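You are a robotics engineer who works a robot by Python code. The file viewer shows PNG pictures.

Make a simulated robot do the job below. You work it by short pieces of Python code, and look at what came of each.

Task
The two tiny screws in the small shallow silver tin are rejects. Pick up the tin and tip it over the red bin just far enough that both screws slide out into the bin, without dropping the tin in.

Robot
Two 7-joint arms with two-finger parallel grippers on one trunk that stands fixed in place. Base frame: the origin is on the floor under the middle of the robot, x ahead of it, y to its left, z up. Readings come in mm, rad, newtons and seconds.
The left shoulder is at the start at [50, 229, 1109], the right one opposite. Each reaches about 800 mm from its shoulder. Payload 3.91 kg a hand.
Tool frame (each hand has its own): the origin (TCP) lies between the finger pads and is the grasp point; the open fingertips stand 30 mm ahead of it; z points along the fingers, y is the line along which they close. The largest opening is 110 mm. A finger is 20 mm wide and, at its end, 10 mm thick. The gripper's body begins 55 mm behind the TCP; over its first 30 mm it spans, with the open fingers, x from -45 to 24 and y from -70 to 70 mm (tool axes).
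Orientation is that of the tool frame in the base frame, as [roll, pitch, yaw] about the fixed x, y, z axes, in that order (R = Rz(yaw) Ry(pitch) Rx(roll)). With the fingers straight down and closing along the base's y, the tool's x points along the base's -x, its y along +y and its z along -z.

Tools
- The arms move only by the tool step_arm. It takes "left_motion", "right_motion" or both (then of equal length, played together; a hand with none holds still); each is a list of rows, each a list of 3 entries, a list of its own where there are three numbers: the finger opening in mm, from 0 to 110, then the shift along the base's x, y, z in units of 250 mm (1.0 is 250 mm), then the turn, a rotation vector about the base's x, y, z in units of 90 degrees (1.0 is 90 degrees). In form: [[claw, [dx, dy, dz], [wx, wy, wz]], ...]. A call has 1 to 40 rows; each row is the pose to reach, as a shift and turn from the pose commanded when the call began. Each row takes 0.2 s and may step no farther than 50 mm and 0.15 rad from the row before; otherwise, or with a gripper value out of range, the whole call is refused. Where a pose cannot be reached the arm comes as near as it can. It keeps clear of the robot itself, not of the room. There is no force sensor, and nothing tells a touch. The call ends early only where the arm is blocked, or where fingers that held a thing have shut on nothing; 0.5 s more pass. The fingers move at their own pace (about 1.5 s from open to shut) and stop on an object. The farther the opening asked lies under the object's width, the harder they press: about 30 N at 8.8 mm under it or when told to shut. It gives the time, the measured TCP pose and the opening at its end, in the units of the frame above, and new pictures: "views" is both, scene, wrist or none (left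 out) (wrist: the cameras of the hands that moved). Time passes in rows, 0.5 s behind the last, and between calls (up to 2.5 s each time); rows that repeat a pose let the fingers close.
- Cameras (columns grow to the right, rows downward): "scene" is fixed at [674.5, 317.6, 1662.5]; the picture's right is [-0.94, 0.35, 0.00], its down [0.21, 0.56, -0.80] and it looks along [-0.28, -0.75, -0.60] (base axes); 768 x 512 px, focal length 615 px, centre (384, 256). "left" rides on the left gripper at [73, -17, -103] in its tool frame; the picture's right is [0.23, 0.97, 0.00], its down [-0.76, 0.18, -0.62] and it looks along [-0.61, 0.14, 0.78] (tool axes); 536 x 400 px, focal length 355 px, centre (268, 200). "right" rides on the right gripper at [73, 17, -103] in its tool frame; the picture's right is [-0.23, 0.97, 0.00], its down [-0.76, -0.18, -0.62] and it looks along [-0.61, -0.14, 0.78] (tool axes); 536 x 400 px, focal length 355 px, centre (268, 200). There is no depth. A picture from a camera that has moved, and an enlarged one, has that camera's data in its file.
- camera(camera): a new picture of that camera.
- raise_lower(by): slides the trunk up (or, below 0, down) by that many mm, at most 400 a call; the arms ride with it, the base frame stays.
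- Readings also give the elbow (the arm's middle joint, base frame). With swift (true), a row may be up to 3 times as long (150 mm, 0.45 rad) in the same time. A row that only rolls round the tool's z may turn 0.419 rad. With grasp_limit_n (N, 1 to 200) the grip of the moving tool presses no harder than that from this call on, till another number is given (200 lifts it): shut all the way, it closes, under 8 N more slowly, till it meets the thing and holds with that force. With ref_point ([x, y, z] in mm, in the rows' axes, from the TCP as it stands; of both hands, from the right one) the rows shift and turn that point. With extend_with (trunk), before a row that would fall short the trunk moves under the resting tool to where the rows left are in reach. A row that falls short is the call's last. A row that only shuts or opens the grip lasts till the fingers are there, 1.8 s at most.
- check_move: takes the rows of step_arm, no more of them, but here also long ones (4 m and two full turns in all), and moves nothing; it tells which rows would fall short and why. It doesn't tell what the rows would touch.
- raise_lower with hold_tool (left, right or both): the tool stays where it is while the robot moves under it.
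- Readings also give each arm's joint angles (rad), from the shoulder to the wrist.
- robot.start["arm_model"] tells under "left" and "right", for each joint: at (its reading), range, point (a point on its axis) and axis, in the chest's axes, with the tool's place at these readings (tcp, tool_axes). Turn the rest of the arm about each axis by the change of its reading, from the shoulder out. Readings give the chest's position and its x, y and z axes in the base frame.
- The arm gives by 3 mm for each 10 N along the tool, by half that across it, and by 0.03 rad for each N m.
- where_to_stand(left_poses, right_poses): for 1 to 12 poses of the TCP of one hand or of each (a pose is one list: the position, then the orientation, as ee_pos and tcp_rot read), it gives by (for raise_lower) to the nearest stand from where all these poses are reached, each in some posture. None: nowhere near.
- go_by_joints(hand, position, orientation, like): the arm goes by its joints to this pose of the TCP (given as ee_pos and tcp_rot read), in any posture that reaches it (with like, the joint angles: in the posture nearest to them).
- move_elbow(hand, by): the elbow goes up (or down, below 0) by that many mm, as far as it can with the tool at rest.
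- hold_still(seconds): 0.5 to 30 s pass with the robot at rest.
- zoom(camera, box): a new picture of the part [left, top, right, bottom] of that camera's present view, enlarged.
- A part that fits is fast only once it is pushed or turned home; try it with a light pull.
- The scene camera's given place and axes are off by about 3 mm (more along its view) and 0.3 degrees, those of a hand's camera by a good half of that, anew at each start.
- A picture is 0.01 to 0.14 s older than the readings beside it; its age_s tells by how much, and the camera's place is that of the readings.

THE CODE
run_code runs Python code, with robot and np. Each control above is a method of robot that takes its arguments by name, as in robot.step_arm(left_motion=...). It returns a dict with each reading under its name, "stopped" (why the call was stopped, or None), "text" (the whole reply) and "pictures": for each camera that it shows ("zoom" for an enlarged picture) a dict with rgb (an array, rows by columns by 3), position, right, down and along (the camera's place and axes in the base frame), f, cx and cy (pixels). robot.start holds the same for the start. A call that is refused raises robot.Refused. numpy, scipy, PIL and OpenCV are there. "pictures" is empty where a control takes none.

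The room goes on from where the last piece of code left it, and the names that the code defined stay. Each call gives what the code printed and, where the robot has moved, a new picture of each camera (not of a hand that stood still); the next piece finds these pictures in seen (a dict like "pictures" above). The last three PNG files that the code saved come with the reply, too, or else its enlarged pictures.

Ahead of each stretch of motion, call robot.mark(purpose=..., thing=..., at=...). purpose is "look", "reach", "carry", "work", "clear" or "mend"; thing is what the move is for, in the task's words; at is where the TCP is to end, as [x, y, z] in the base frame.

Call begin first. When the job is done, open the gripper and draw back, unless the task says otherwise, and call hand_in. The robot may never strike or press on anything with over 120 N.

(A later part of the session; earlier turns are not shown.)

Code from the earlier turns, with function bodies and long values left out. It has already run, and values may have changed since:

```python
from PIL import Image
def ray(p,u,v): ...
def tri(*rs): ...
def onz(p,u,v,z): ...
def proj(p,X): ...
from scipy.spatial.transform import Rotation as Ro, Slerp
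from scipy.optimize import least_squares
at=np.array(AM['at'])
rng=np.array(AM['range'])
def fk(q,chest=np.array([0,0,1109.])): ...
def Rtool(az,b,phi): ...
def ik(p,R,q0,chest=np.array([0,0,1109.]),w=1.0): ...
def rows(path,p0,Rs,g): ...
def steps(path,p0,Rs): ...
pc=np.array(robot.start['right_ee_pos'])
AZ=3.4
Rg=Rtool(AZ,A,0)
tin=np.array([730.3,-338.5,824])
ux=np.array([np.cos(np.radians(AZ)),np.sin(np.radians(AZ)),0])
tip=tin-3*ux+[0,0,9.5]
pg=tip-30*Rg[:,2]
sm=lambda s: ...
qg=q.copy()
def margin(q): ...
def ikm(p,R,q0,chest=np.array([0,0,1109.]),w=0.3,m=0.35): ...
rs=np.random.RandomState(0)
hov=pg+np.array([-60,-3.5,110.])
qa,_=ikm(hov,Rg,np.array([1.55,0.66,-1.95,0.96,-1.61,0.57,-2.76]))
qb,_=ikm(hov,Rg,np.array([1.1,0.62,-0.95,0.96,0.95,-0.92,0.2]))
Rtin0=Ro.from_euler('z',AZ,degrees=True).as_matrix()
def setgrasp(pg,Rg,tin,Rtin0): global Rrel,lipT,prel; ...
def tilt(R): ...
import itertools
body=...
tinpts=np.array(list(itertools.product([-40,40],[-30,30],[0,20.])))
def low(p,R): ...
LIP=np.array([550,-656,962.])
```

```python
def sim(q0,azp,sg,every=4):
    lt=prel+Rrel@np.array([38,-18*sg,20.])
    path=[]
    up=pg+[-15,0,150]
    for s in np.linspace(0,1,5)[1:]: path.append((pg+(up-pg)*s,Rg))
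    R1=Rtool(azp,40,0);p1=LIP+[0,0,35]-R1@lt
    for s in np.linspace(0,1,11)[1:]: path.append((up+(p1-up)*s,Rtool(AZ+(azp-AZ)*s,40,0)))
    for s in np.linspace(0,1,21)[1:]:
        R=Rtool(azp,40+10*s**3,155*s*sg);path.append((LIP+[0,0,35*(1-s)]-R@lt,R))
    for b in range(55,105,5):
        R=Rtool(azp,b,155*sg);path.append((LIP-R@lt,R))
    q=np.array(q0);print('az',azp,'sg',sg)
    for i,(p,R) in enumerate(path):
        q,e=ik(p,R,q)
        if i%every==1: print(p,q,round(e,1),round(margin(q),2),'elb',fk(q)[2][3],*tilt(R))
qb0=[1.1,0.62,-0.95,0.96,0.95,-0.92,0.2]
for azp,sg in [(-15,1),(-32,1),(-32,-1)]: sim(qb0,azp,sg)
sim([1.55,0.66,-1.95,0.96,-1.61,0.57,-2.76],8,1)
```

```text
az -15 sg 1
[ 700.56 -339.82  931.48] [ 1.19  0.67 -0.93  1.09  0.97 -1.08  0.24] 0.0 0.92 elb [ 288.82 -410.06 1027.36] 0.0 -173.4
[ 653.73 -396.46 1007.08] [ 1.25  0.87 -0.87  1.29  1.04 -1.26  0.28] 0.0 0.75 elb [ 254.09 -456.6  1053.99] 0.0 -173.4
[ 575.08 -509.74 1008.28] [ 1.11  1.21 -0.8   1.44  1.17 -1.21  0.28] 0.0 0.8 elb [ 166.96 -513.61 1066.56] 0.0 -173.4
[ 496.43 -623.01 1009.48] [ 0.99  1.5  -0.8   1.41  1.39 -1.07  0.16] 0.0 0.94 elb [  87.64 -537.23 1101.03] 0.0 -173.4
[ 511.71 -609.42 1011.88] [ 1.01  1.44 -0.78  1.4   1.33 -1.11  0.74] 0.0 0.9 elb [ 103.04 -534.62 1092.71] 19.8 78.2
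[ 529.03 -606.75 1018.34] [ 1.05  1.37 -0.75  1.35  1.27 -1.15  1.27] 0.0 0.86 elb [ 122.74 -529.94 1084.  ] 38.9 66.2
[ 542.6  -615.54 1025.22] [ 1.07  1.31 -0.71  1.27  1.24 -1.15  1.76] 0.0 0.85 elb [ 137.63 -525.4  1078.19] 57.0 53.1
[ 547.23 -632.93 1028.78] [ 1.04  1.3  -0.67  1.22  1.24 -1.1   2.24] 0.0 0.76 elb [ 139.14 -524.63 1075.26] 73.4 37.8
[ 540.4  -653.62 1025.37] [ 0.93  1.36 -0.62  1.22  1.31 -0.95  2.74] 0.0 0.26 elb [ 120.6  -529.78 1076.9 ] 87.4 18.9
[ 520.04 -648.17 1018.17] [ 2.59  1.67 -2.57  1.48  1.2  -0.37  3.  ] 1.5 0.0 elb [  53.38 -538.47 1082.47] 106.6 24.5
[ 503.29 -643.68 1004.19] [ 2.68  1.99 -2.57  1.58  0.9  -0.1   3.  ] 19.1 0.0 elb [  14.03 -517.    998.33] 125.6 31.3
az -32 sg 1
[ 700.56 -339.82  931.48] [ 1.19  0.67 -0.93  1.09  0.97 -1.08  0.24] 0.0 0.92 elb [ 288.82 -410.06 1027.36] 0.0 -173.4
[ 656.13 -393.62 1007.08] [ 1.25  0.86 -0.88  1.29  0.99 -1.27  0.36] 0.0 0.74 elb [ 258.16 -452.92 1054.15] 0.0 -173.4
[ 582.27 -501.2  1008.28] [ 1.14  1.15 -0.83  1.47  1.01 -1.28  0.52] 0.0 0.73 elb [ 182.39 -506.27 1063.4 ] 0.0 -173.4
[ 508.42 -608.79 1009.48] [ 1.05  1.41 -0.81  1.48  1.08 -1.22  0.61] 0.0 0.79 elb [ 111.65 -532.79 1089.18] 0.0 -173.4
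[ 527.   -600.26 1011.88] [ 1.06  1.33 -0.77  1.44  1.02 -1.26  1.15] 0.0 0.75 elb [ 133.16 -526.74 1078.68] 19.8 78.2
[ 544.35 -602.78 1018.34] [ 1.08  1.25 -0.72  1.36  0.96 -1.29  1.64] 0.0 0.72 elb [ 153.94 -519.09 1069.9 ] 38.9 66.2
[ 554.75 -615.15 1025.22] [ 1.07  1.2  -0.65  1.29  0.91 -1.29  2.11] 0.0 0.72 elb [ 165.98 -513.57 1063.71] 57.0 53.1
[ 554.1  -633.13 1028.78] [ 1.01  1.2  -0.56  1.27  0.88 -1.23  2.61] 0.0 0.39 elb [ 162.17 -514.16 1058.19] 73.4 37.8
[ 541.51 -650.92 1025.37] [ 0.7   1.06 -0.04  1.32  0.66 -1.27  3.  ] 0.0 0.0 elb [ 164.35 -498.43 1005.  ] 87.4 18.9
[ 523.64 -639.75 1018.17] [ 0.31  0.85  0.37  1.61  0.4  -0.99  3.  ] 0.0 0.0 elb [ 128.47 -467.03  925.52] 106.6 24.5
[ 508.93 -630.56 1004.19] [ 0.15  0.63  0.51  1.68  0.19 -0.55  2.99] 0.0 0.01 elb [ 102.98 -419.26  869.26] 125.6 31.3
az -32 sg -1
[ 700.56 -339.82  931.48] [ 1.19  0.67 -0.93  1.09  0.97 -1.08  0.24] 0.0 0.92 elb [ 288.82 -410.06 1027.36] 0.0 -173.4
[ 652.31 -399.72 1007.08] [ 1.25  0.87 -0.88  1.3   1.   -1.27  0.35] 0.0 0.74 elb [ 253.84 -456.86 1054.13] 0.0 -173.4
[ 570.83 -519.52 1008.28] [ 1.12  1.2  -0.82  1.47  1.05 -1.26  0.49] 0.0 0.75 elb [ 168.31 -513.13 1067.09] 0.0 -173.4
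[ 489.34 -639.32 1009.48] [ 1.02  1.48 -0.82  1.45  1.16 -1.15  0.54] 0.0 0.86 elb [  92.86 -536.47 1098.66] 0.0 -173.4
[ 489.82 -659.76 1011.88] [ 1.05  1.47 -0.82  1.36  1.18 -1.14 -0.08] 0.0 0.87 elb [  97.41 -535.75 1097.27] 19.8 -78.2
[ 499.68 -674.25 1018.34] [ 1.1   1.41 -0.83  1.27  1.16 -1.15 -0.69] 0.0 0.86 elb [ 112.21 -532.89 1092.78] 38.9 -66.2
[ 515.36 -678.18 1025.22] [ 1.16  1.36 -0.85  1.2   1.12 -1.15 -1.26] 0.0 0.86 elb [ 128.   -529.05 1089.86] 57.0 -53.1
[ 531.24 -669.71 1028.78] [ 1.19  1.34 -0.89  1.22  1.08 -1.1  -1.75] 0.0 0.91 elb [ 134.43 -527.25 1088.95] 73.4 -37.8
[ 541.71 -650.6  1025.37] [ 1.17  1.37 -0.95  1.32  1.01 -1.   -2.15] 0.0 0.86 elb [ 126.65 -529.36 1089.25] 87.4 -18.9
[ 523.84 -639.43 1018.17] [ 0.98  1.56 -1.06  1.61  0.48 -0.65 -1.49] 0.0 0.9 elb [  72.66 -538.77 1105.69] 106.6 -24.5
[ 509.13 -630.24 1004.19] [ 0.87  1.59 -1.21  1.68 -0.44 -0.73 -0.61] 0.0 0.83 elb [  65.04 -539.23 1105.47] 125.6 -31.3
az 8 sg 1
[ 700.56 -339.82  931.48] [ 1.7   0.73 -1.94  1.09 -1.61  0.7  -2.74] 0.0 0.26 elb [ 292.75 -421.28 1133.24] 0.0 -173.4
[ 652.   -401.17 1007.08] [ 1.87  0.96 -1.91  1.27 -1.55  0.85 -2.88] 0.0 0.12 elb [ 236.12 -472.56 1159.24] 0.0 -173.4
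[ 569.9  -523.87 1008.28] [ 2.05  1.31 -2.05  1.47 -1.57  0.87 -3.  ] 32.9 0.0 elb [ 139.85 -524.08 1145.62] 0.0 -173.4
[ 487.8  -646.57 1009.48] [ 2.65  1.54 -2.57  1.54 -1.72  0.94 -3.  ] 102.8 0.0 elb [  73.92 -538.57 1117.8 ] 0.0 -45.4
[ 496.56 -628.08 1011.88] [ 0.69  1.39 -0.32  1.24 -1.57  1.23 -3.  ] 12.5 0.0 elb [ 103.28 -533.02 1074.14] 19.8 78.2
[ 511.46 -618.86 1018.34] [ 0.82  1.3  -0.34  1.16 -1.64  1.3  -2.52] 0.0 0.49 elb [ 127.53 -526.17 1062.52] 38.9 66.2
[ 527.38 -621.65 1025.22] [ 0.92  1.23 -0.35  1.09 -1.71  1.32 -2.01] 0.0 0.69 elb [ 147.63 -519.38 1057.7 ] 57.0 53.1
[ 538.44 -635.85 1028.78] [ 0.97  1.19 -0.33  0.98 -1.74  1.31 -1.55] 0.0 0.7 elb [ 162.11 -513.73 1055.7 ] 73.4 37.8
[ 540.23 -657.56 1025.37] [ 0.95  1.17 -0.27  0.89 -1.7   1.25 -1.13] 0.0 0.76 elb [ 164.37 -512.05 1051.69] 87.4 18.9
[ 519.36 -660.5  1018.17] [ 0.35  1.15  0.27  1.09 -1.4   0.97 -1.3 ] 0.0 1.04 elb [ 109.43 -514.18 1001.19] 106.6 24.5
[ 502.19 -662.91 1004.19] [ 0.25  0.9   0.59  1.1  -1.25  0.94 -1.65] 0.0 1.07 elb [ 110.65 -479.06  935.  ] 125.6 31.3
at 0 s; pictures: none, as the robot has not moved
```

```python
def dev(qq,h):
    u=(h-pc)/np.linalg.norm(h-pc);D=[];Z=[]
    for s in np.linspace(0,1,21):
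        P,Q,J=fk(at+(qq-at)*s);t=np.clip((P-pc)@u,0,np.linalg.norm(h-pc));D.append(np.linalg.norm(P-pc-t*u));Z.append(P[2])
    return round(max(D)),round(min(Z))
for off in ([-50,-3,60],[-60,-3.5,110],[-20,-3,100],[-60,-60,130],[-60,-100,160],[-100,-100,200]):
    h=pg+np.array(off,float)
    for q0 in ([1.4,0.7,-1.5,1.2,1.4,-0.8,0.3],qb0,[0.91,0.5,-0.5,1.2,0.6,-1.12,-0.05],[0.89,0.26,-0.04,0.96,0.32,-1.17,-0.19]):
        qq,e=ik(h,Rg,np.array(q0));print(off,qq,round(e,1),dev(qq,h),fk(qq)[2][3])
```

```text
[-50, -3, 60] [ 1.45  0.9  -1.53  1.34  1.19 -0.86  0.51] 0.0 (258, 916) [ 256.88 -459.36 1084.16]
[-50, -3, 60] [ 1.08  0.81 -0.92  1.34  0.95 -1.09  0.36] 0.0 (287, 916) [ 254.18 -443.22 1014.65]
[-50, -3, 60] [ 0.85  0.59 -0.4   1.34  0.66 -1.31  0.14] 0.0 (314, 916) [ 260.27 -393.9   950.64]
[-50, -3, 60] [ 0.79  0.31 -0.    1.34  0.35 -1.45 -0.12] 0.0 (341, 916) [ 274.54 -323.23  916.16]
[-60, -3.5, 110] [ 1.53  0.94 -1.5   1.41  1.23 -0.97  0.5 ] 0.0 (259, 966) [ 249.17 -467.27 1102.62]
[-60, -3.5, 110] [ 1.16  0.85 -0.9   1.41  0.99 -1.2   0.37] 0.0 (285, 966) [ 253.83 -450.73 1033.03]
[-60, -3.5, 110] [ 0.92  0.61 -0.38  1.41  0.69 -1.43  0.16] 0.0 (310, 966) [ 267.04 -400.6   967.82]
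[-60, -3.5, 110] [ 0.86  0.33  0.    1.41  0.36 -1.58 -0.1 ] 0.0 (337, 966) [ 285.79 -328.    932.7 ]
[-20, -3, 100] [ 1.53  0.81 -1.52  1.17  1.29 -0.92  0.39] 0.0 (282, 956) [ 278.85 -438.84 1100.04]
[-20, -3, 100] [ 1.21  0.72 -0.92  1.17  0.98 -1.15  0.27] 0.0 (313, 956) [ 281.95 -421.84 1034.86]
[-20, -3, 100] [ 1.02  0.53 -0.42  1.17  0.66 -1.33  0.08] 0.0 (339, 956) [ 291.53 -377.97  982.68]
[-20, -3, 100] [ 0.96  0.3  -0.03  1.17  0.33 -1.45 -0.14] 0.0 (366, 956) [ 305.07 -318.69  956.11]
[-60, -60, 130] [ 1.56  1.   -1.47  1.31  1.35 -0.98  0.3 ] 0.0 (272, 986) [ 235.01 -478.51 1108.3 ]
[-60, -60, 130] [ 1.19  0.91 -0.86  1.31  1.09 -1.2   0.21] 0.0 (297, 986) [ 243.65 -463.47 1045.71]
[-60, -60, 130] [ 0.97  0.68 -0.34  1.31  0.77 -1.42  0.04] 0.0 (322, 986) [ 262.98 -419.36  987.  ]
[-60, -60, 130] [ 0.93  0.42  0.05  1.31  0.43 -1.58 -0.19] 0.0 (351, 986) [ 288.63 -354.92  955.1 ]
[-60, -100, 160] [ 1.6   1.01 -1.44  1.2   1.43 -1.03  0.14] 0.0 (287, 1016) [ 230.83 -481.43 1116.84]
[-60, -100, 160] [ 1.26  0.92 -0.83  1.2   1.14 -1.24  0.08] 0.0 (314, 1016) [ 243.78 -466.86 1060.48]
[-60, -100, 160] [ 1.06  0.72 -0.32  1.2   0.82 -1.45 -0.07] 0.0 (339, 1016) [ 267.06 -428.16 1010.51]
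[-60, -100, 160] [ 1.03  0.48  0.06  1.2   0.46 -1.6  -0.27] 0.0 (368, 1016) [ 295.43 -372.66  984.06]
[-100, -100, 200] [ 1.66  1.13 -1.4   1.38  1.42 -1.14  0.21] 0.0 (276, 1056) [ 200.11 -500.4  1126.06]
[-100, -100, 200] [ 1.27  1.03 -0.8   1.38  1.19 -1.35  0.15] 0.0 (296, 1056) [ 218.03 -487.61 1072.01]
[-100, -100, 200] [ 1.05  0.8  -0.28  1.38  0.87 -1.59  0.  ] 0.0 (321, 1056) [ 250.4  -447.04 1015.31]
[-100, -100, 200] [ 1.01  0.52  0.1   1.38  0.5  -1.77 -0.22] 0.0 (349, 1056) [ 288.64 -383.82  984.25]
at 0 s; pictures: none, as the robot has not moved
```

```python
res=[]
for x in (420,480,540,600):
  for y in (-340,-400):
    for z in (1080,1140,1200):
      for b in (25,40,55):
        h=np.array([x,y,z],float);Rh=Rtool(AZ,b,0)
        for q0 in ([1.7,1.1,-1.6,1.7,1.3,-1.1,0.5],[1.3,1.0,-1.0,1.7,1.05,-1.3,0.4]):
            qq,e=ik(h,Rh,np.array(q0))
            if e<1: res.append((dev(qq,h),x,y,z,b,qq,fk(qq)[2][3]))
res.sort(key=lambda r:r[0][0])
for r in res[:40]: print(*r)
```

```text
(153, 1080) 420 -340 1080 55 [ 1.36  1.66 -1.02  2.4   1.17 -1.06  0.82] [  41.6  -539.26 1121.44]
(154, 1080) 420 -340 1080 55 [ 1.83  1.65 -1.48  2.4   1.17 -1.1   0.8 ] [  45.76 -539.59 1109.77]
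(161, 1080) 420 -400 1080 55 [ 1.41  1.8  -1.12  2.28  1.33 -0.91  0.57] [  -1.17 -534.9  1125.97]
(168, 1080) 480 -340 1080 55 [ 1.79  1.47 -1.5   2.21  1.11 -1.06  0.8 ] [  98.61 -535.55 1121.08]
(169, 1080) 420 -400 1080 55 [ 1.83  1.78 -1.49  2.28  1.3  -1.01  0.54] [   7.39 -536.53 1099.3 ]
(172, 1080) 480 -340 1080 55 [ 1.26  1.45 -0.95  2.21  1.1  -1.11  0.77] [ 103.83 -534.88 1104.15]
(178, 1140) 420 -340 1140 55 [ 1.94  1.56 -1.36  2.31  1.34 -1.26  0.74] [  69.43 -538.78 1120.96]
(178, 1140) 420 -340 1140 55 [ 1.44  1.56 -0.86  2.31  1.34 -1.27  0.74] [  70.39 -538.77 1119.51]
(178, 1080) 480 -400 1080 55 [ 1.3   1.59 -1.02  2.1   1.25 -0.96  0.57] [  63.48 -539.24 1116.09]
(181, 1080) 480 -400 1080 55 [ 1.79  1.59 -1.51  2.1   1.24 -0.97  0.57] [  64.24 -539.26 1113.43]
(183, 1080) 540 -340 1080 55 [ 1.75  1.31 -1.51  2.    1.1  -1.01  0.77] [ 147.18 -523.4  1128.19]
(187, 1140) 420 -400 1140 55 [ 1.48  1.71 -0.95  2.2   1.46 -1.13  0.51] [  23.92 -538.2  1123.11]
(190, 1140) 480 -340 1140 55 [ 1.9   1.41 -1.42  2.13  1.26 -1.2   0.73] [ 114.93 -531.7  1134.31]
(194, 1140) 420 -400 1140 55 [ 1.93  1.69 -1.37  2.2   1.43 -1.19  0.5 ] [  33.48 -539.17 1107.17]
(194, 1080) 540 -340 1080 55 [ 1.24  1.25 -0.91  2.    1.04 -1.15  0.68] [ 159.48 -518.6  1083.92]
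(194, 1080) 540 -400 1080 55 [ 1.76  1.41 -1.52  1.9   1.22 -0.92  0.55] [ 118.06 -531.75 1123.03]
(195, 1140) 480 -340 1140 55 [ 1.37  1.36 -0.83  2.13  1.22 -1.3   0.69] [ 130.23 -529.07 1106.54]
(199, 1080) 420 -340 1080 40 [ 1.88  1.5  -1.44  2.25  1.42 -1.37  0.71] [  88.04 -536.92 1123.92]
(200, 1080) 420 -340 1080 40 [ 1.36  1.49 -0.9   2.25  1.4  -1.41  0.71] [  93.57 -536.53 1112.55]
(201, 1080) 540 -400 1080 55 [ 1.24  1.38 -0.93  1.9   1.18 -1.02  0.5 ] [ 125.66 -529.95 1095.29]
(203, 1140) 480 -400 1140 55 [ 1.89  1.52 -1.41  2.03  1.36 -1.13  0.51] [  83.42 -537.48 1123.31]
(203, 1140) 480 -400 1140 55 [ 1.37  1.5  -0.88  2.03  1.34 -1.17  0.5 ] [  88.09 -537.22 1114.49]
(203, 1080) 600 -340 1080 55 [ 1.73  1.15 -1.52  1.76  1.11 -0.95  0.7 ] [ 192.78 -503.79 1133.31]
(204, 1140) 540 -340 1140 55 [ 1.87  1.26 -1.45  1.92  1.22 -1.13  0.68] [ 158.59 -517.84 1144.59]
(206, 1200) 420 -340 1200 55 [ 2.05  1.45 -1.29  2.18  1.45 -1.42  0.7 ] [  98.03 -534.27 1140.38]
(209, 1080) 420 -400 1080 40 [ 1.38  1.63 -0.96  2.15  1.49 -1.29  0.49] [  49.11 -539.39 1120.8 ]
(210, 1200) 420 -340 1200 55 [ 1.53  1.4  -0.72  2.18  1.41 -1.51  0.68] [ 116.83 -532.08 1121.52]
(213, 1080) 600 -400 1080 55 [ 1.73  1.23 -1.53  1.66  1.24 -0.88  0.49] [ 169.47 -514.98 1129.64]
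(214, 1080) 420 -400 1080 40 [ 1.86  1.62 -1.43  2.15  1.48 -1.32  0.48] [  52.74 -539.58 1112.77]
(216, 1080) 480 -340 1080 40 [ 1.85  1.35 -1.48  2.05  1.37 -1.31  0.68] [ 134.33 -526.78 1135.41]
(216, 1200) 480 -340 1200 55 [ 2.01  1.32 -1.35  2.01  1.37 -1.33  0.66] [ 135.56 -524.21 1153.87]
(216, 1140) 540 -340 1140 55 [ 1.37  1.18 -0.85  1.92  1.12 -1.31  0.6 ] [ 181.88 -509.92 1095.7 ]
(216, 1140) 540 -400 1140 55 [ 1.86  1.35 -1.45  1.83  1.33 -1.07  0.48] [ 132.21 -527.32 1136.02]
(219, 1200) 420 -400 1200 55 [ 1.52  1.56 -0.77  2.08  1.51 -1.37  0.48] [  67.44 -538.83 1122.58]
(221, 1140) 420 -340 1140 40 [ 2.    1.41 -1.36  2.15  1.53 -1.52  0.68] [ 110.2  -532.07 1140.76]
(221, 1080) 600 -340 1080 55 [ 1.27  1.07 -0.92  1.76  0.99 -1.15  0.57] [ 208.17 -493.8  1072.32]
(222, 1200) 420 -400 1200 55 [ 2.03  1.56 -1.28  2.08  1.51 -1.37  0.48] [  66.51 -538.84 1123.57]
(222, 1080) 480 -340 1080 40 [ 1.34  1.29 -0.9   2.05  1.29 -1.45  0.64] [ 149.88 -522.92 1098.22]
(223, 1140) 600 -340 1140 55 [ 1.84  1.1  -1.48  1.69  1.22 -1.06  0.61] [ 200.9  -496.91 1153.03]
(224, 1140) 420 -340 1140 40 [ 1.48  1.36 -0.8   2.15  1.48 -1.63  0.68] [ 129.07 -529.3  1116.09]
at 0 s; pictures: none, as the robot has not moved
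```

```python
h=np.array([520,-342,1085.]);Rh=Rtool(AZ,55,0)
qq,e=ik(h,Rh,np.array([1.4,1.32,-1.08,2.06,1.12,-1.08,0.74]));print(qq,e,dev(qq,h))
robot.mark(purpose='reach',thing='small shallow silver tin',at=pg.round(1).tolist())
r=robot.go_by_joints(hand='right',position=h.tolist(),orientation=Ro.from_matrix(Rh).as_euler('xyz').tolist(),like=qq.tolist())
print(r['text'])
```

```text
[ 1.4   1.34 -1.09  2.06  1.09 -1.11  0.72] 0.00018094561738778349 (186, 1085)
time: 4.6
left_ee_pos: [353.1, -10.9, 1332.8]
left_tcp_rot: [-3.14, 0.001, -3.141]
left_grip_width: 109.9
left_joint angles: [2.648, -0.01, -1.864, 0.908, -0.522, 2.012, -2.14]
left_elbow: [203.7, 204.7, 1378.4]
right_ee_pos: [521.6, -342.0, 1084.8]
right_tcp_rot: [-3.14, 0.957, -3.081]
right_grip_width: 109.8
right_joint angles: [1.339, 1.332, -1.016, 2.059, 1.082, -1.127, 0.712]
right_elbow: [140.8, -526.5, 1099.2]
trunk travel left (down, up): [-329.0, 174.0]
chest position: [1.0, -0.4, 1108.9]
chest axes: [[1.0, 0.0, 0.0], [0.0, 1.0, 0.0], [0.0, 0.0, 1.0]]
at 5 s; pictures: scene, right
```

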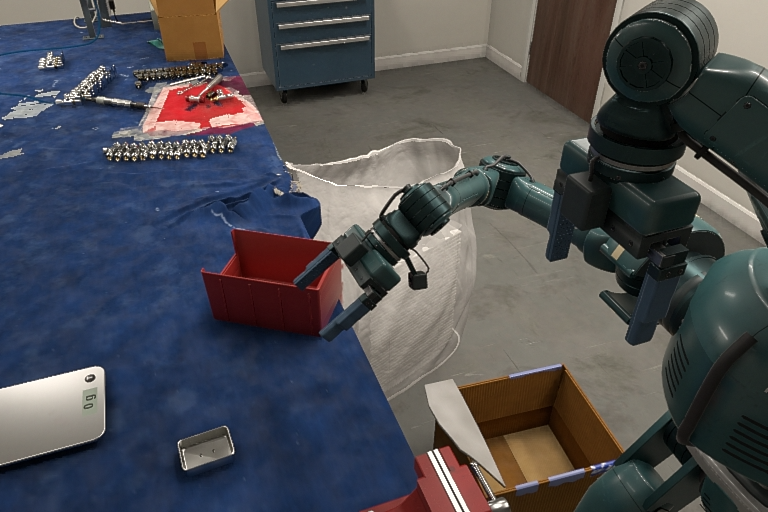

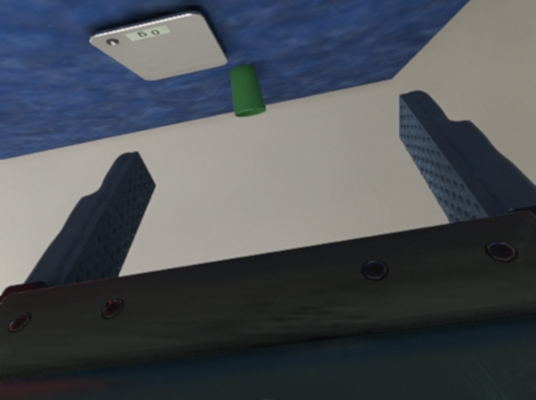

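```python
cur=[h.copy(),Rh.copy()]
def show(r):
    print('t',r['time'],'stop',r['stopped'],'pos',r['right_ee_pos'],'rot',r['right_tcp_rot'],'w',r['right_grip_width'],'\nq',r['right_joint angles'],'elb',r['right_elbow'],'chest',r['chest position'])
def go(path,g,**k):
    global r
    r=robot.step_arm(right_motion=rows(path,cur[0],cur[1],g),**k)
    cur[0],cur[1]=np.array(path[-1][0]),path[-1][1];show(r);print('cmd',cur[0]);return r
def bez(P,s):
    P=[np.array(p,float) for p in P]
    while len(P)>1: P=[a+(b-a)*s for a,b in zip(P,P[1:])]
    return P[0]
pre=pg-55*Rg[:,2]
N=11
path=[(h+(pre-h)*sm(i/N),Rtool(AZ,55-15*sm(i/N),0)) for i in range(1,N+1)]
print(steps(path,*cur))
c=robot.check_move(right_motion=rows(path+[(pg,Rg)],*cur,85));print(c['text'])
if 'short' not in c['text']: go(path,85)
```

```text
[np.float64(32.771924801805824), 0.03560156964060545]
every row is in reach
t 7.2 stop None pos [672.4, -342.9, 898.8] rot [3.138, 0.702, -3.084] w 84.9 
q [1.216, 0.817, -1.187, 1.244, 1.056, -0.944, 0.394] elb [267.1, -441.0, 1037.9] chest [1.0, -0.4, 1109.0]
cmd [ 672.76 -341.92  898.61]
at 7 s; pictures: scene, right
```

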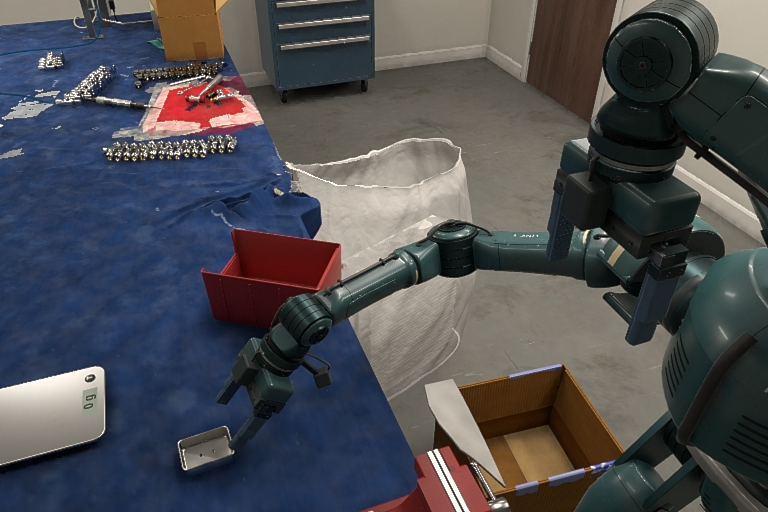

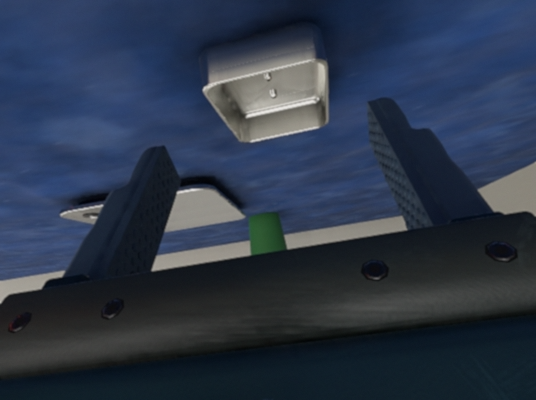

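```python
from PIL import ImageDraw
def rr(L,W,rad,z):
    out=[]
    for cx,cy,a0 in [(1,1,0),(-1,1,90),(-1,-1,180),(1,-1,270)]:
        for a in np.radians(np.linspace(a0,a0+90,7)): out.append([cx*(L/2-rad)+rad*np.cos(a),cy*(W/2-rad)+rad*np.sin(a),z])
    return np.array(out+out[:1])
def overlay(p,polys,name,k=2):
    im=Image.fromarray(p['rgb']);im=im.resize((im.width*k,im.height*k),Image.LANCZOS);d=ImageDraw.Draw(im)
    for P,c in polys: d.line([tuple(proj(p,x)*k) for x in P],fill=c,width=1)
    im.save(name)
Wz=robot.zoom(camera='right',box=[140,0,420,200])['pictures']['zoom']
Sz=robot.zoom(camera='scene',box=[150,370,330,490])['pictures']['zoom']
pm=np.array(r['right_ee_pos']);Rm=Ro.from_euler('xyz',r['right_tcp_rot']).as_matrix()
polys=[(rr(79,59,7,20)@Rtin0.T+tin,'red'),(rr(77,57,7,0)@Rtin0.T+tin,'yellow')]
for sg in (1,-1): polys.append((np.array([[10,sg*42.5,0],[10,sg*42.5,30],[-10,sg*42.5,30],[-10,sg*42.5,0]])@Rm.T+pm,'lime'))
overlay(Wz,polys,'w.png');overlay(Sz,polys,'s.png')
```

```text
at 7 s; pictures: w.png, s.png
```

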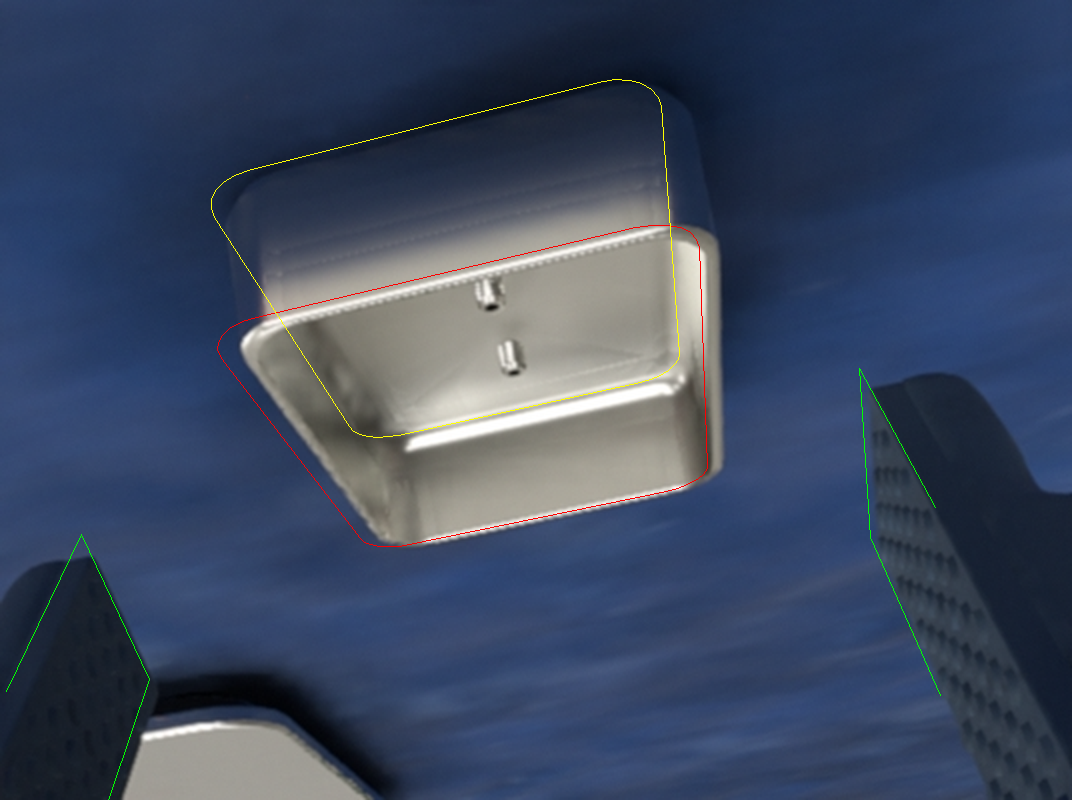

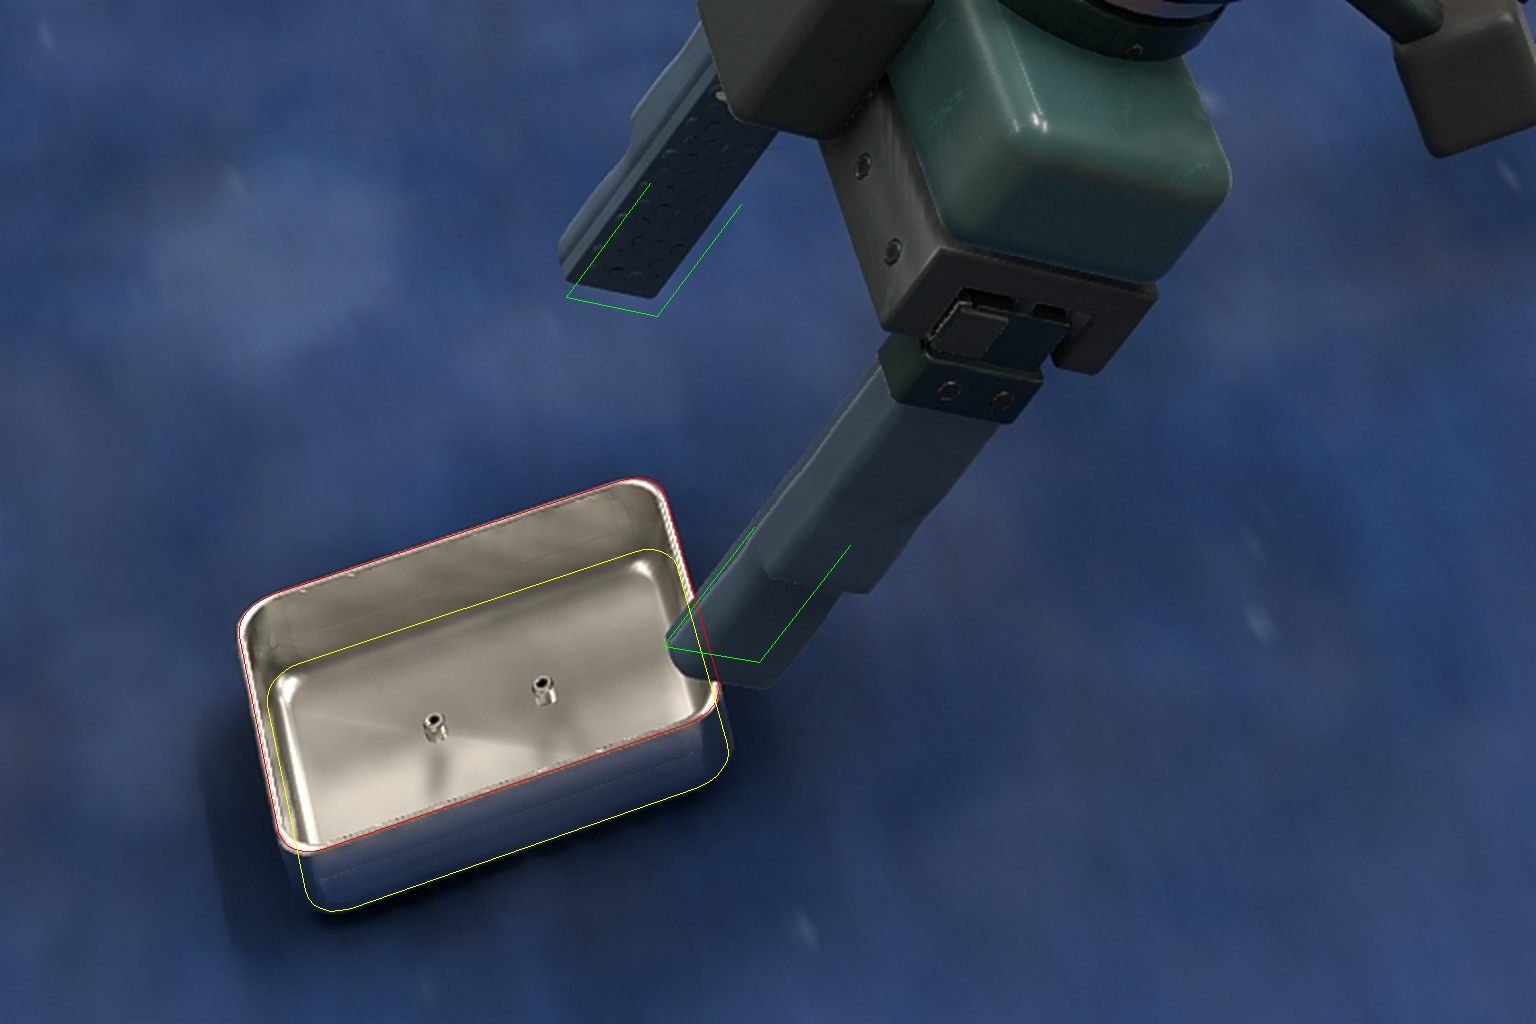

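```python
tin=np.array([730.5,-336.3,823.3])
tip=tin-3*ux+[0,0,9.5];pg=tip-30*Rg[:,2]
robot.mark(purpose='reach',thing='small shallow silver tin',at=pg.round(1).tolist())
N=6
path=[(cur[0]+(pg+[0,0.7,0]-cur[0])*sm(i/N),Rg) for i in range(1,N+1)]
path.append(path[-1])
go(path,[85]*N+[0],grasp_limit_n=15)
Wz=robot.zoom(camera='right',box=[120,20,440,260])['pictures']['zoom']
Sz=robot.zoom(camera='scene',box=[140,380,320,500])['pictures']['zoom']
```

```text
t 10.2 stop None pos [708.5, -337.2, 856.0] rot [3.138, 0.703, -3.084] w 59.0 
q [1.213, 0.66, -1.225, 0.965, 1.096, -0.822, 0.279] elb [291.2, -403.9, 1026.7] chest [0.9, -0.4, 1109.0]
cmd [ 708.26 -336.92  855.78]
at 10 s; pictures: scene, right, 020_zoom.png, 021_zoom.png
```

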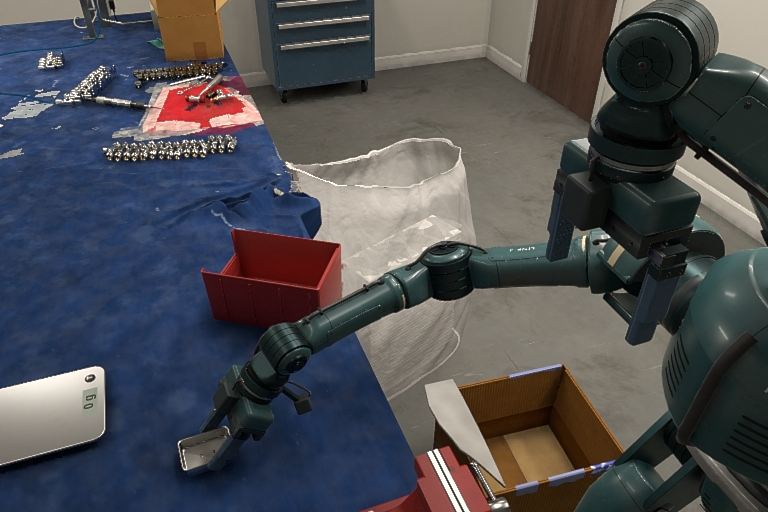

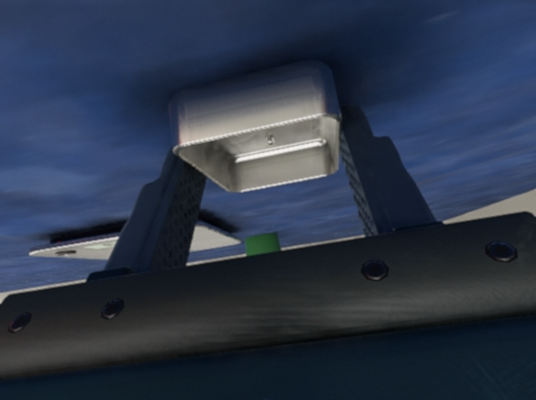

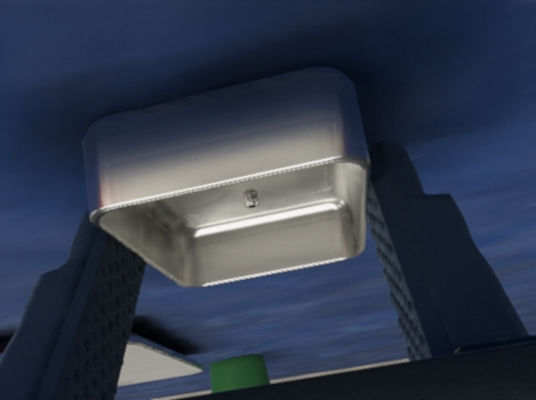

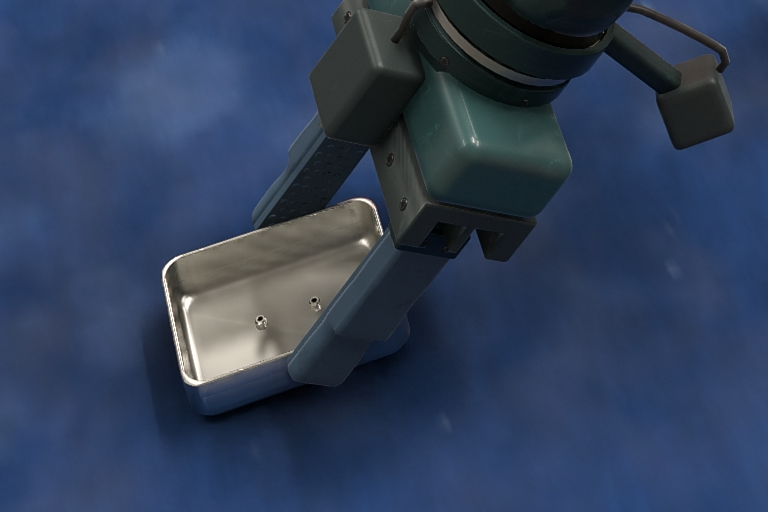

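```python
pgc=cur[0].copy()
setgrasp(pg,Rg,tin,Rtin0);lipT=prel+Rrel@np.array([38,20,20.])
BC=np.array([545.5,-651.5,0]);Rb=Ro.from_euler('z',-33.3,degrees=True).as_matrix()
fing=np.array(list(itertools.product([-10,10],[-42,42],[30,0,-30])))
def clear(p,R):
    X=np.vstack([body,fing,tinpts@Rrel.T+prel])@R.T+p
    L=(X-BC)@Rb;d=np.maximum(np.abs(L)-[116,74,948],0)
    return round(np.linalg.norm(d,axis=1).min())
AZP=-32
LIP=BC+Rb@np.array([5,-3,0])+[0,0,962]
R1=Rtool(AZP,40,0);p1=LIP+Rb@np.array([10,15,0])+[0,0,38]-R1@lipT
ctrl=[pgc,pgc+[0,0,150],p1+[110,150,25],p1]
N=20
path=[]
for i in range(1,N+1):
    s=sm(i/N);path.append((bez(ctrl,s),Rtool(AZ+(AZP-AZ)*sm(s),40,0)))
cl=[clear(*x) for x in path];print(cl,steps(path,*cur),p1)
c=robot.check_move(right_motion=rows(path,*cur,0));print(c['text'])
if min(cl)>20 and 'short' not in c['text']:
    robot.mark(purpose='carry',thing='small shallow silver tin',at=p1.round(1).tolist())
    go(path,0)
    Sz=robot.zoom(camera='scene',box=[180,140,400,350])['pictures']['zoom']
```

```text
[163, 165, 164, 163, 161, 158, 155, 142, 128, 113, 102, 73, 50, 40, 39, 38, 36, 34, 33, 32] [np.float64(34.50203150796731), 0.06875993269419986] [ 502.9  -634.72 1012.48]
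every row is in reach
t 14.5 stop None pos [503.2, -635.0, 1012.6] rot [3.138, 0.697, 2.585] w 59.0 
q [1.281, 1.447, -1.082, 1.407, 1.159, -1.154, 0.545] elb [106.0, -536.4, 1099.8] chest [0.9, -0.5, 1108.6]
cmd [ 502.9  -634.72 1012.48]
at 15 s; pictures: scene, right, 025_zoom.png
```

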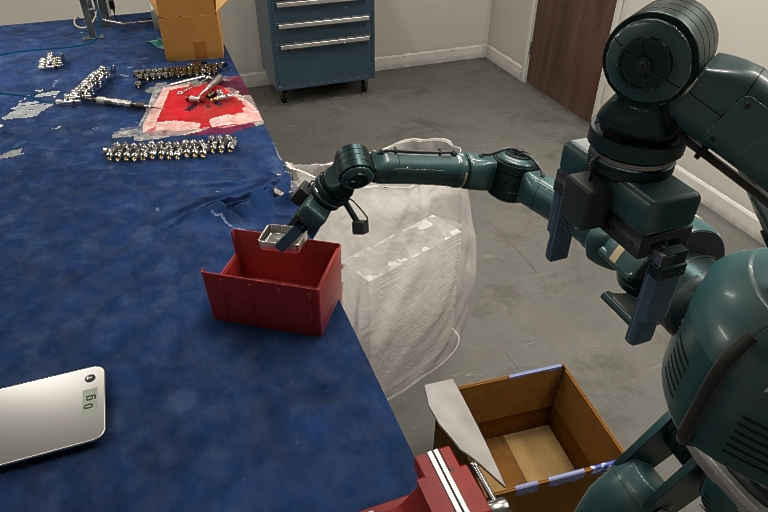

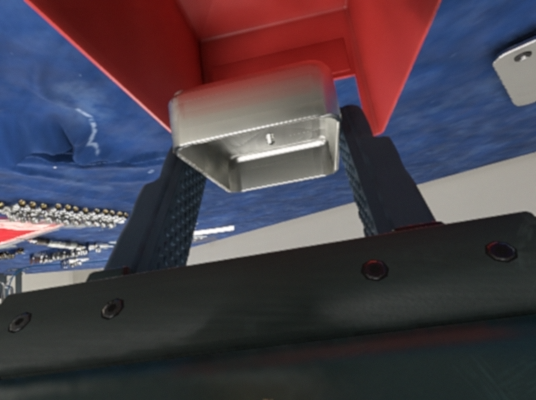

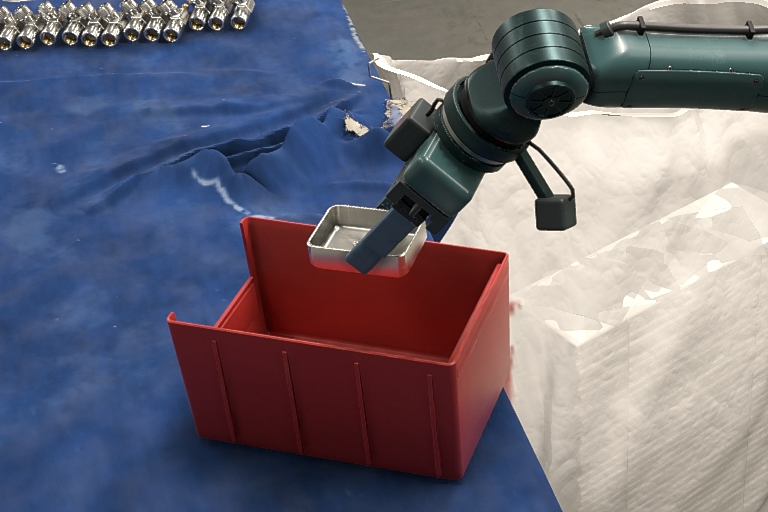

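```python
def dense(lo,hi,n=6): return np.array(list(itertools.product(*[np.linspace(a,b,n) for a,b in zip(lo,hi)])))
bodyD=np.vstack([dense([-28,-70,-115],[28,70,-55],9),dense([-47,-22,-110],[-24,22,-55]),dense([58,0,-130],[95,35,-90],3),dense([-10,-44,-55],[10,44,30]),
  np.array([(52*np.cos(t),52*np.sin(t),z) for t in np.arange(0,6.28,.3) for z in range(-120,-240,-15)])])
tinD=dense([-40,-30,0],[40,30,20])
def clear2(p,R):
    X=np.vstack([bodyD,tinD@Rrel.T+prel])@R.T+p
    L=(X-BC)@Rb;e=np.abs(L[:,:2])-[113,71]
    dh=np.where((e<0).all(1),-e.max(1),np.linalg.norm(np.maximum(e,0),axis=1))
    return round(np.hypot(np.maximum(dh-4,0),np.maximum(L[:,2]-948,0)).min())
L0=p1+R1@lipT
L1=BC+Rb@np.array([12,-3,0])+[0,0,940]
def pour(s):
    R=Rtool(AZP,40+23*s**3.5,-155*(1-(1-s)**1.25))
    return L0+(L1-L0)*np.array([s**2,s**2,1-(1-s)**2])-R@lipT,R
N=30
tt=np.linspace(0,1,N+1)[1:]
ss=1-(1-tt)**2*(1+2*tt)*(1-0.0*tt)
path=[pour(s) for s in ss]
q=np.array(r['right_joint angles'])
for p,R in path:
    q,e=ik(p,R,q);print(p,*tilt(R),clear2(p,R),q)
print(steps(path,*cur))
print(robot.check_move(right_motion=rows(path,*cur,0))['text'])
```

```text
[ 502.83 -635.17 1012.23] 0.4 -89.8 38 [ 1.28  1.45 -1.08  1.41  1.16 -1.15  0.54]
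[ 502.62 -636.46 1011.54] 1.6 -89.1 37 [ 1.28  1.45 -1.08  1.41  1.16 -1.15  0.5 ]
[ 502.37 -638.54 1010.49] 3.5 -87.9 37 [ 1.28  1.45 -1.09  1.4   1.16 -1.14  0.44]
[ 502.17 -641.31 1009.21] 6.0 -86.4 36 [ 1.28  1.45 -1.09  1.39  1.17 -1.14  0.37]
[ 502.15 -644.68 1007.83] 9.1 -84.6 35 [ 1.28  1.45 -1.09  1.38  1.17 -1.13  0.27]
[ 502.44 -648.52 1006.48] 12.7 -82.4 34 [ 1.28  1.45 -1.1   1.36  1.17 -1.12  0.16]
[ 503.14 -652.67 1005.27] 16.8 -80.0 34 [ 1.28  1.44 -1.1   1.34  1.18 -1.11  0.03]
[ 504.38 -656.97 1004.28] 21.2 -77.3 33 [ 1.29  1.44 -1.1   1.32  1.18 -1.11 -0.1 ]
[ 506.19 -661.22 1003.57] 25.8 -74.4 32 [ 1.29  1.43 -1.11  1.3   1.19 -1.1  -0.25]
[ 508.61 -665.21 1003.16] 30.7 -71.3 30 [ 1.3   1.42 -1.11  1.27  1.19 -1.09 -0.4 ]
[ 511.6  -668.75 1003.02] 35.6 -68.2 27 [ 1.31  1.4  -1.12  1.24  1.19 -1.09 -0.56]
[ 515.06 -671.66 1003.12] 40.6 -64.9 23 [ 1.31  1.39 -1.12  1.22  1.19 -1.08 -0.72]
[ 518.87 -673.82 1003.4 ] 45.6 -61.5 22 [ 1.32  1.38 -1.12  1.2   1.19 -1.07 -0.87]
[ 522.84 -675.12 1003.78] 50.5 -58.0 23 [ 1.33  1.37 -1.13  1.18  1.18 -1.06 -1.02]
[ 526.78 -675.52 1004.2 ] 55.2 -54.6 23 [ 1.34  1.36 -1.14  1.17  1.18 -1.05 -1.16]
[ 530.51 -675.05 1004.6 ] 59.9 -51.1 24 [ 1.34  1.35 -1.15  1.17  1.17 -1.04 -1.3 ]
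[ 533.83 -673.78 1004.93] 64.4 -47.7 22 [ 1.34  1.35 -1.15  1.18  1.16 -1.02 -1.42]
[ 536.61 -671.81 1005.14] 68.7 -44.4 21 [ 1.34  1.36 -1.16  1.19  1.14 -0.99 -1.52]
[ 538.74 -669.29 1005.21] 72.8 -41.1 22 [ 1.33  1.36 -1.17  1.22  1.12 -0.97 -1.61]
[ 540.2  -666.38 1005.12] 76.8 -38.0 23 [ 1.33  1.37 -1.19  1.25  1.1  -0.94 -1.68]
[ 540.98 -663.26 1004.87] 80.5 -35.0 25 [ 1.32  1.39 -1.2   1.28  1.07 -0.9  -1.74]
[ 541.15 -660.1  1004.45] 84.1 -32.3 27 [ 1.31  1.4  -1.21  1.32  1.03 -0.87 -1.78]
[ 540.81 -657.05 1003.9 ] 87.4 -29.8 30 [ 1.29  1.42 -1.22  1.35  0.99 -0.83 -1.8 ]
[ 540.07 -654.24 1003.25] 90.4 -27.6 28 [ 1.28  1.44 -1.23  1.39  0.94 -0.8  -1.81]
[ 539.07 -651.78 1002.54] 93.1 -25.8 27 [ 1.27  1.45 -1.24  1.42  0.88 -0.76 -1.8 ]
[ 537.96 -649.75 1001.84] 95.4 -24.4 26 [ 1.26  1.47 -1.25  1.45  0.83 -0.74 -1.79]
[ 536.87 -648.2  1001.21] 97.3 -23.4 26 [ 1.24  1.48 -1.26  1.47  0.78 -0.71 -1.76]
[ 535.93 -647.16 1000.71] 98.7 -22.8 25 [ 1.24  1.49 -1.27  1.49  0.74 -0.7  -1.74]
[ 535.26 -646.59 1000.39] 99.6 -22.5 25 [ 1.23  1.49 -1.27  1.5   0.71 -0.69 -1.72]
[ 535.01 -646.44 1000.28] 99.9 -22.5 25 [ 1.23  1.5  -1.27  1.5   0.7  -0.68 -1.71]
[np.float64(4.6848921061550755), 0.14614104511735407]
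every row is in reach
at 15 s; pictures: scene
```

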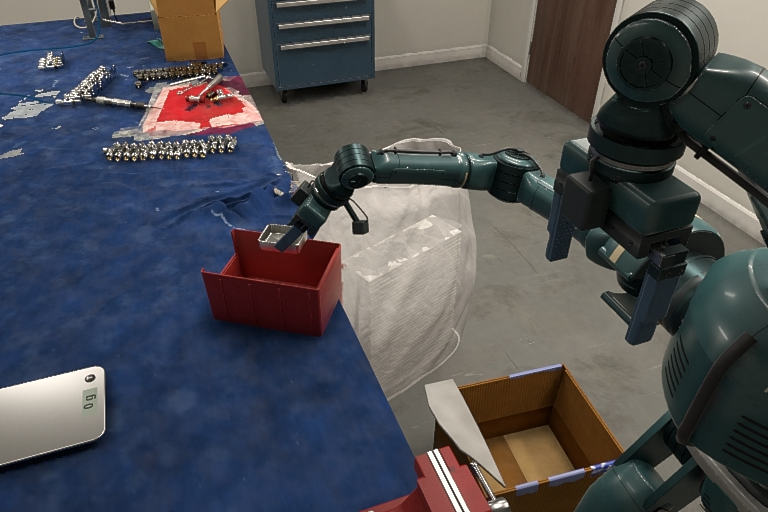

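```python
robot.mark(purpose='work',thing='small shallow silver tin, tipped over the red bin',at=path[-1][0].round(1).tolist())
go(path,0)
Wz=robot.zoom(camera='right',box=[140,30,400,230])['pictures']['zoom']
Sz=robot.zoom(camera='scene',box=[190,190,370,340])['pictures']['zoom']
```

```text
t 20.7 stop None pos [535.8, -645.7, 999.4] rot [-2.45, -0.941, -1.356] w 59.0 
q [1.227, 1.494, -1.272, 1.499, 0.703, -0.688, -1.71] elb [93.2, -535.2, 1101.2] chest [1.0, -0.4, 1108.9]
cmd [ 535.01 -646.44 1000.28]
at 21 s; pictures: scene, right, 030_zoom.png, 031_zoom.png
```

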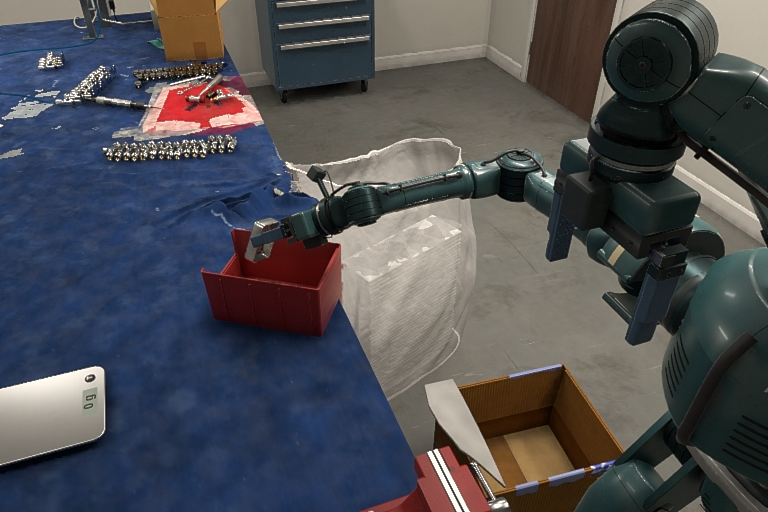

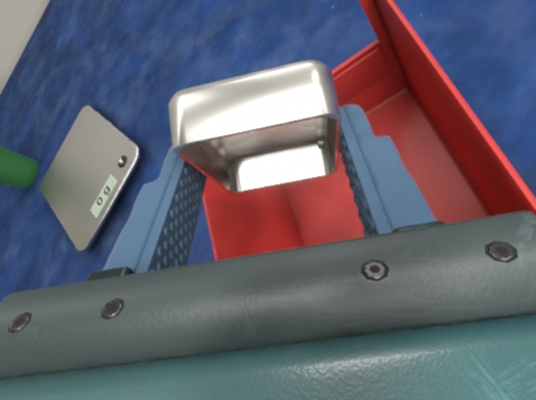

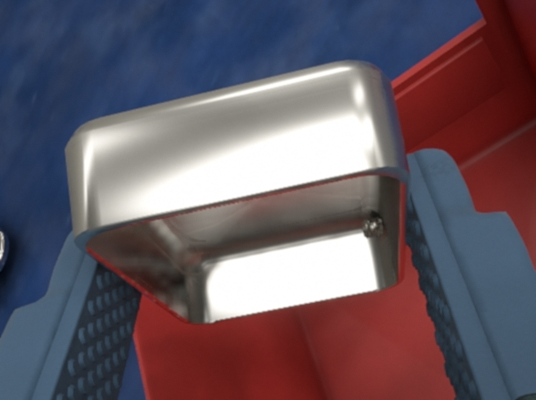

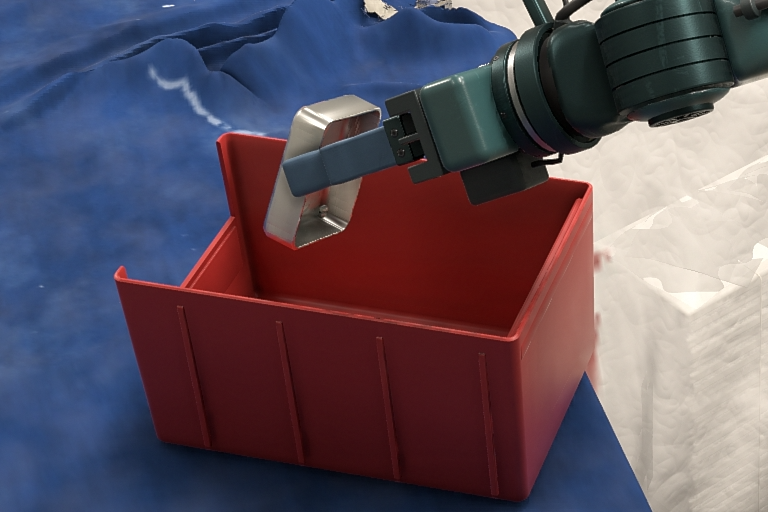

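```python
Wz=robot.zoom(camera='right',box=[280,115,360,185])['pictures']['zoom']
Sz=robot.zoom(camera='scene',box=[230,210,300,270])['pictures']['zoom']
def pour2(b):
    R=Rtool(AZP,b,-155);return L1+np.array([0,0,max(0,(b-63))*1.0])-R@lipT,R
q=np.array(r['right_joint angles'])
for b in range(63,100,4):
    p,R=pour2(b);q,e=ik(p,R,q);print(b,p,*tilt(R),clear2(p,R),q)
```

```text
63 [ 535.01 -646.44 1000.28] 99.9 -22.5 25 [ 1.23  1.5  -1.27  1.5   0.7  -0.68 -1.71]
67 [ 531.49 -644.24 1002.49] 103.7 -23.6 27 [ 1.2   1.52 -1.28  1.55  0.56 -0.64 -1.56]
71 [ 528.09 -642.12 1004.42] 107.5 -24.8 25 [ 1.18  1.54 -1.3   1.58  0.39 -0.62 -1.4 ]
75 [ 524.81 -640.07 1006.07] 111.4 -26.0 23 [ 1.15  1.56 -1.32  1.61  0.21 -0.61 -1.22]
79 [ 521.69 -638.12 1007.46] 115.2 -27.3 19 [ 1.13  1.57 -1.34  1.64  0.03 -0.61 -1.05]
83 [ 518.73 -636.27 1008.6 ] 119.0 -28.7 15 [ 1.11  1.58 -1.36  1.65 -0.15 -0.64 -0.89]
87 [ 515.94 -634.53 1009.5 ] 122.8 -30.1 11 [ 1.1   1.58 -1.38  1.66 -0.31 -0.68 -0.74]
91 [ 513.34 -632.9  1010.18] 126.6 -31.7 6 [ 1.08  1.58 -1.4   1.67 -0.45 -0.73 -0.61]
95 [ 510.95 -631.41 1010.66] 130.3 -33.5 1 [ 1.06  1.57 -1.42  1.66 -0.57 -0.79 -0.5 ]
99 [ 508.77 -630.05 1010.95] 134.0 -35.5 0 [ 1.04  1.55 -1.44  1.65 -0.68 -0.85 -0.41]
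at 21 s; pictures: 033_zoom.png, 034_zoom.png
```

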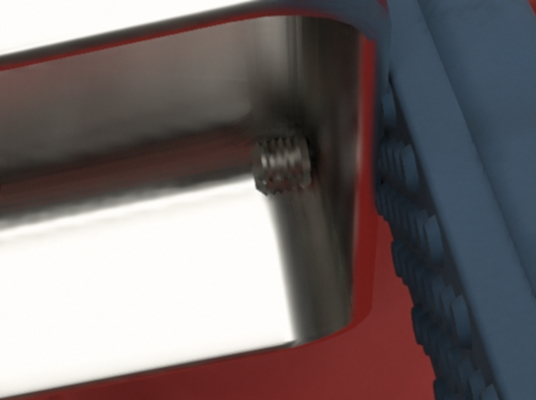

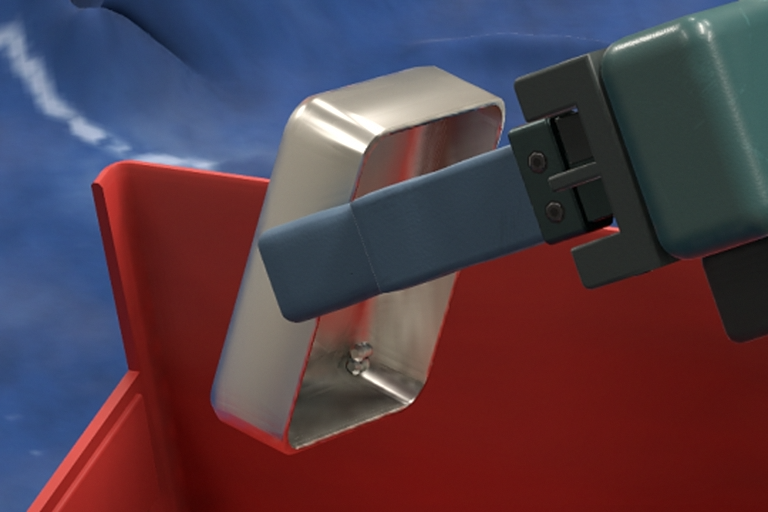

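```python
N=7
path=[pour2(63+13*sm(i/N)) for i in range(1,N+1)]
robot.mark(purpose='work',thing='small shallow silver tin, tipped over the red bin',at=path[-1][0].round(1).tolist())
go(path,0)
Wz=robot.zoom(camera='right',box=[260,105,440,245])['pictures']['zoom']
Sz=robot.zoom(camera='scene',box=[230,210,300,270])['pictures']['zoom']
```

```text
t 22.4 stop None pos [524.4, -639.1, 1007.0] rot [-2.113, -1.073, -1.646] w 59.0 
q [1.136, 1.566, -1.311, 1.621, 0.173, -0.607, -1.187] elb [71.7, -538.8, 1105.5] chest [1.0, -0.4, 1108.9]
cmd [ 524.02 -639.58 1006.44]
at 23 s; pictures: scene, right, 036_zoom.png, 037_zoom.png
```

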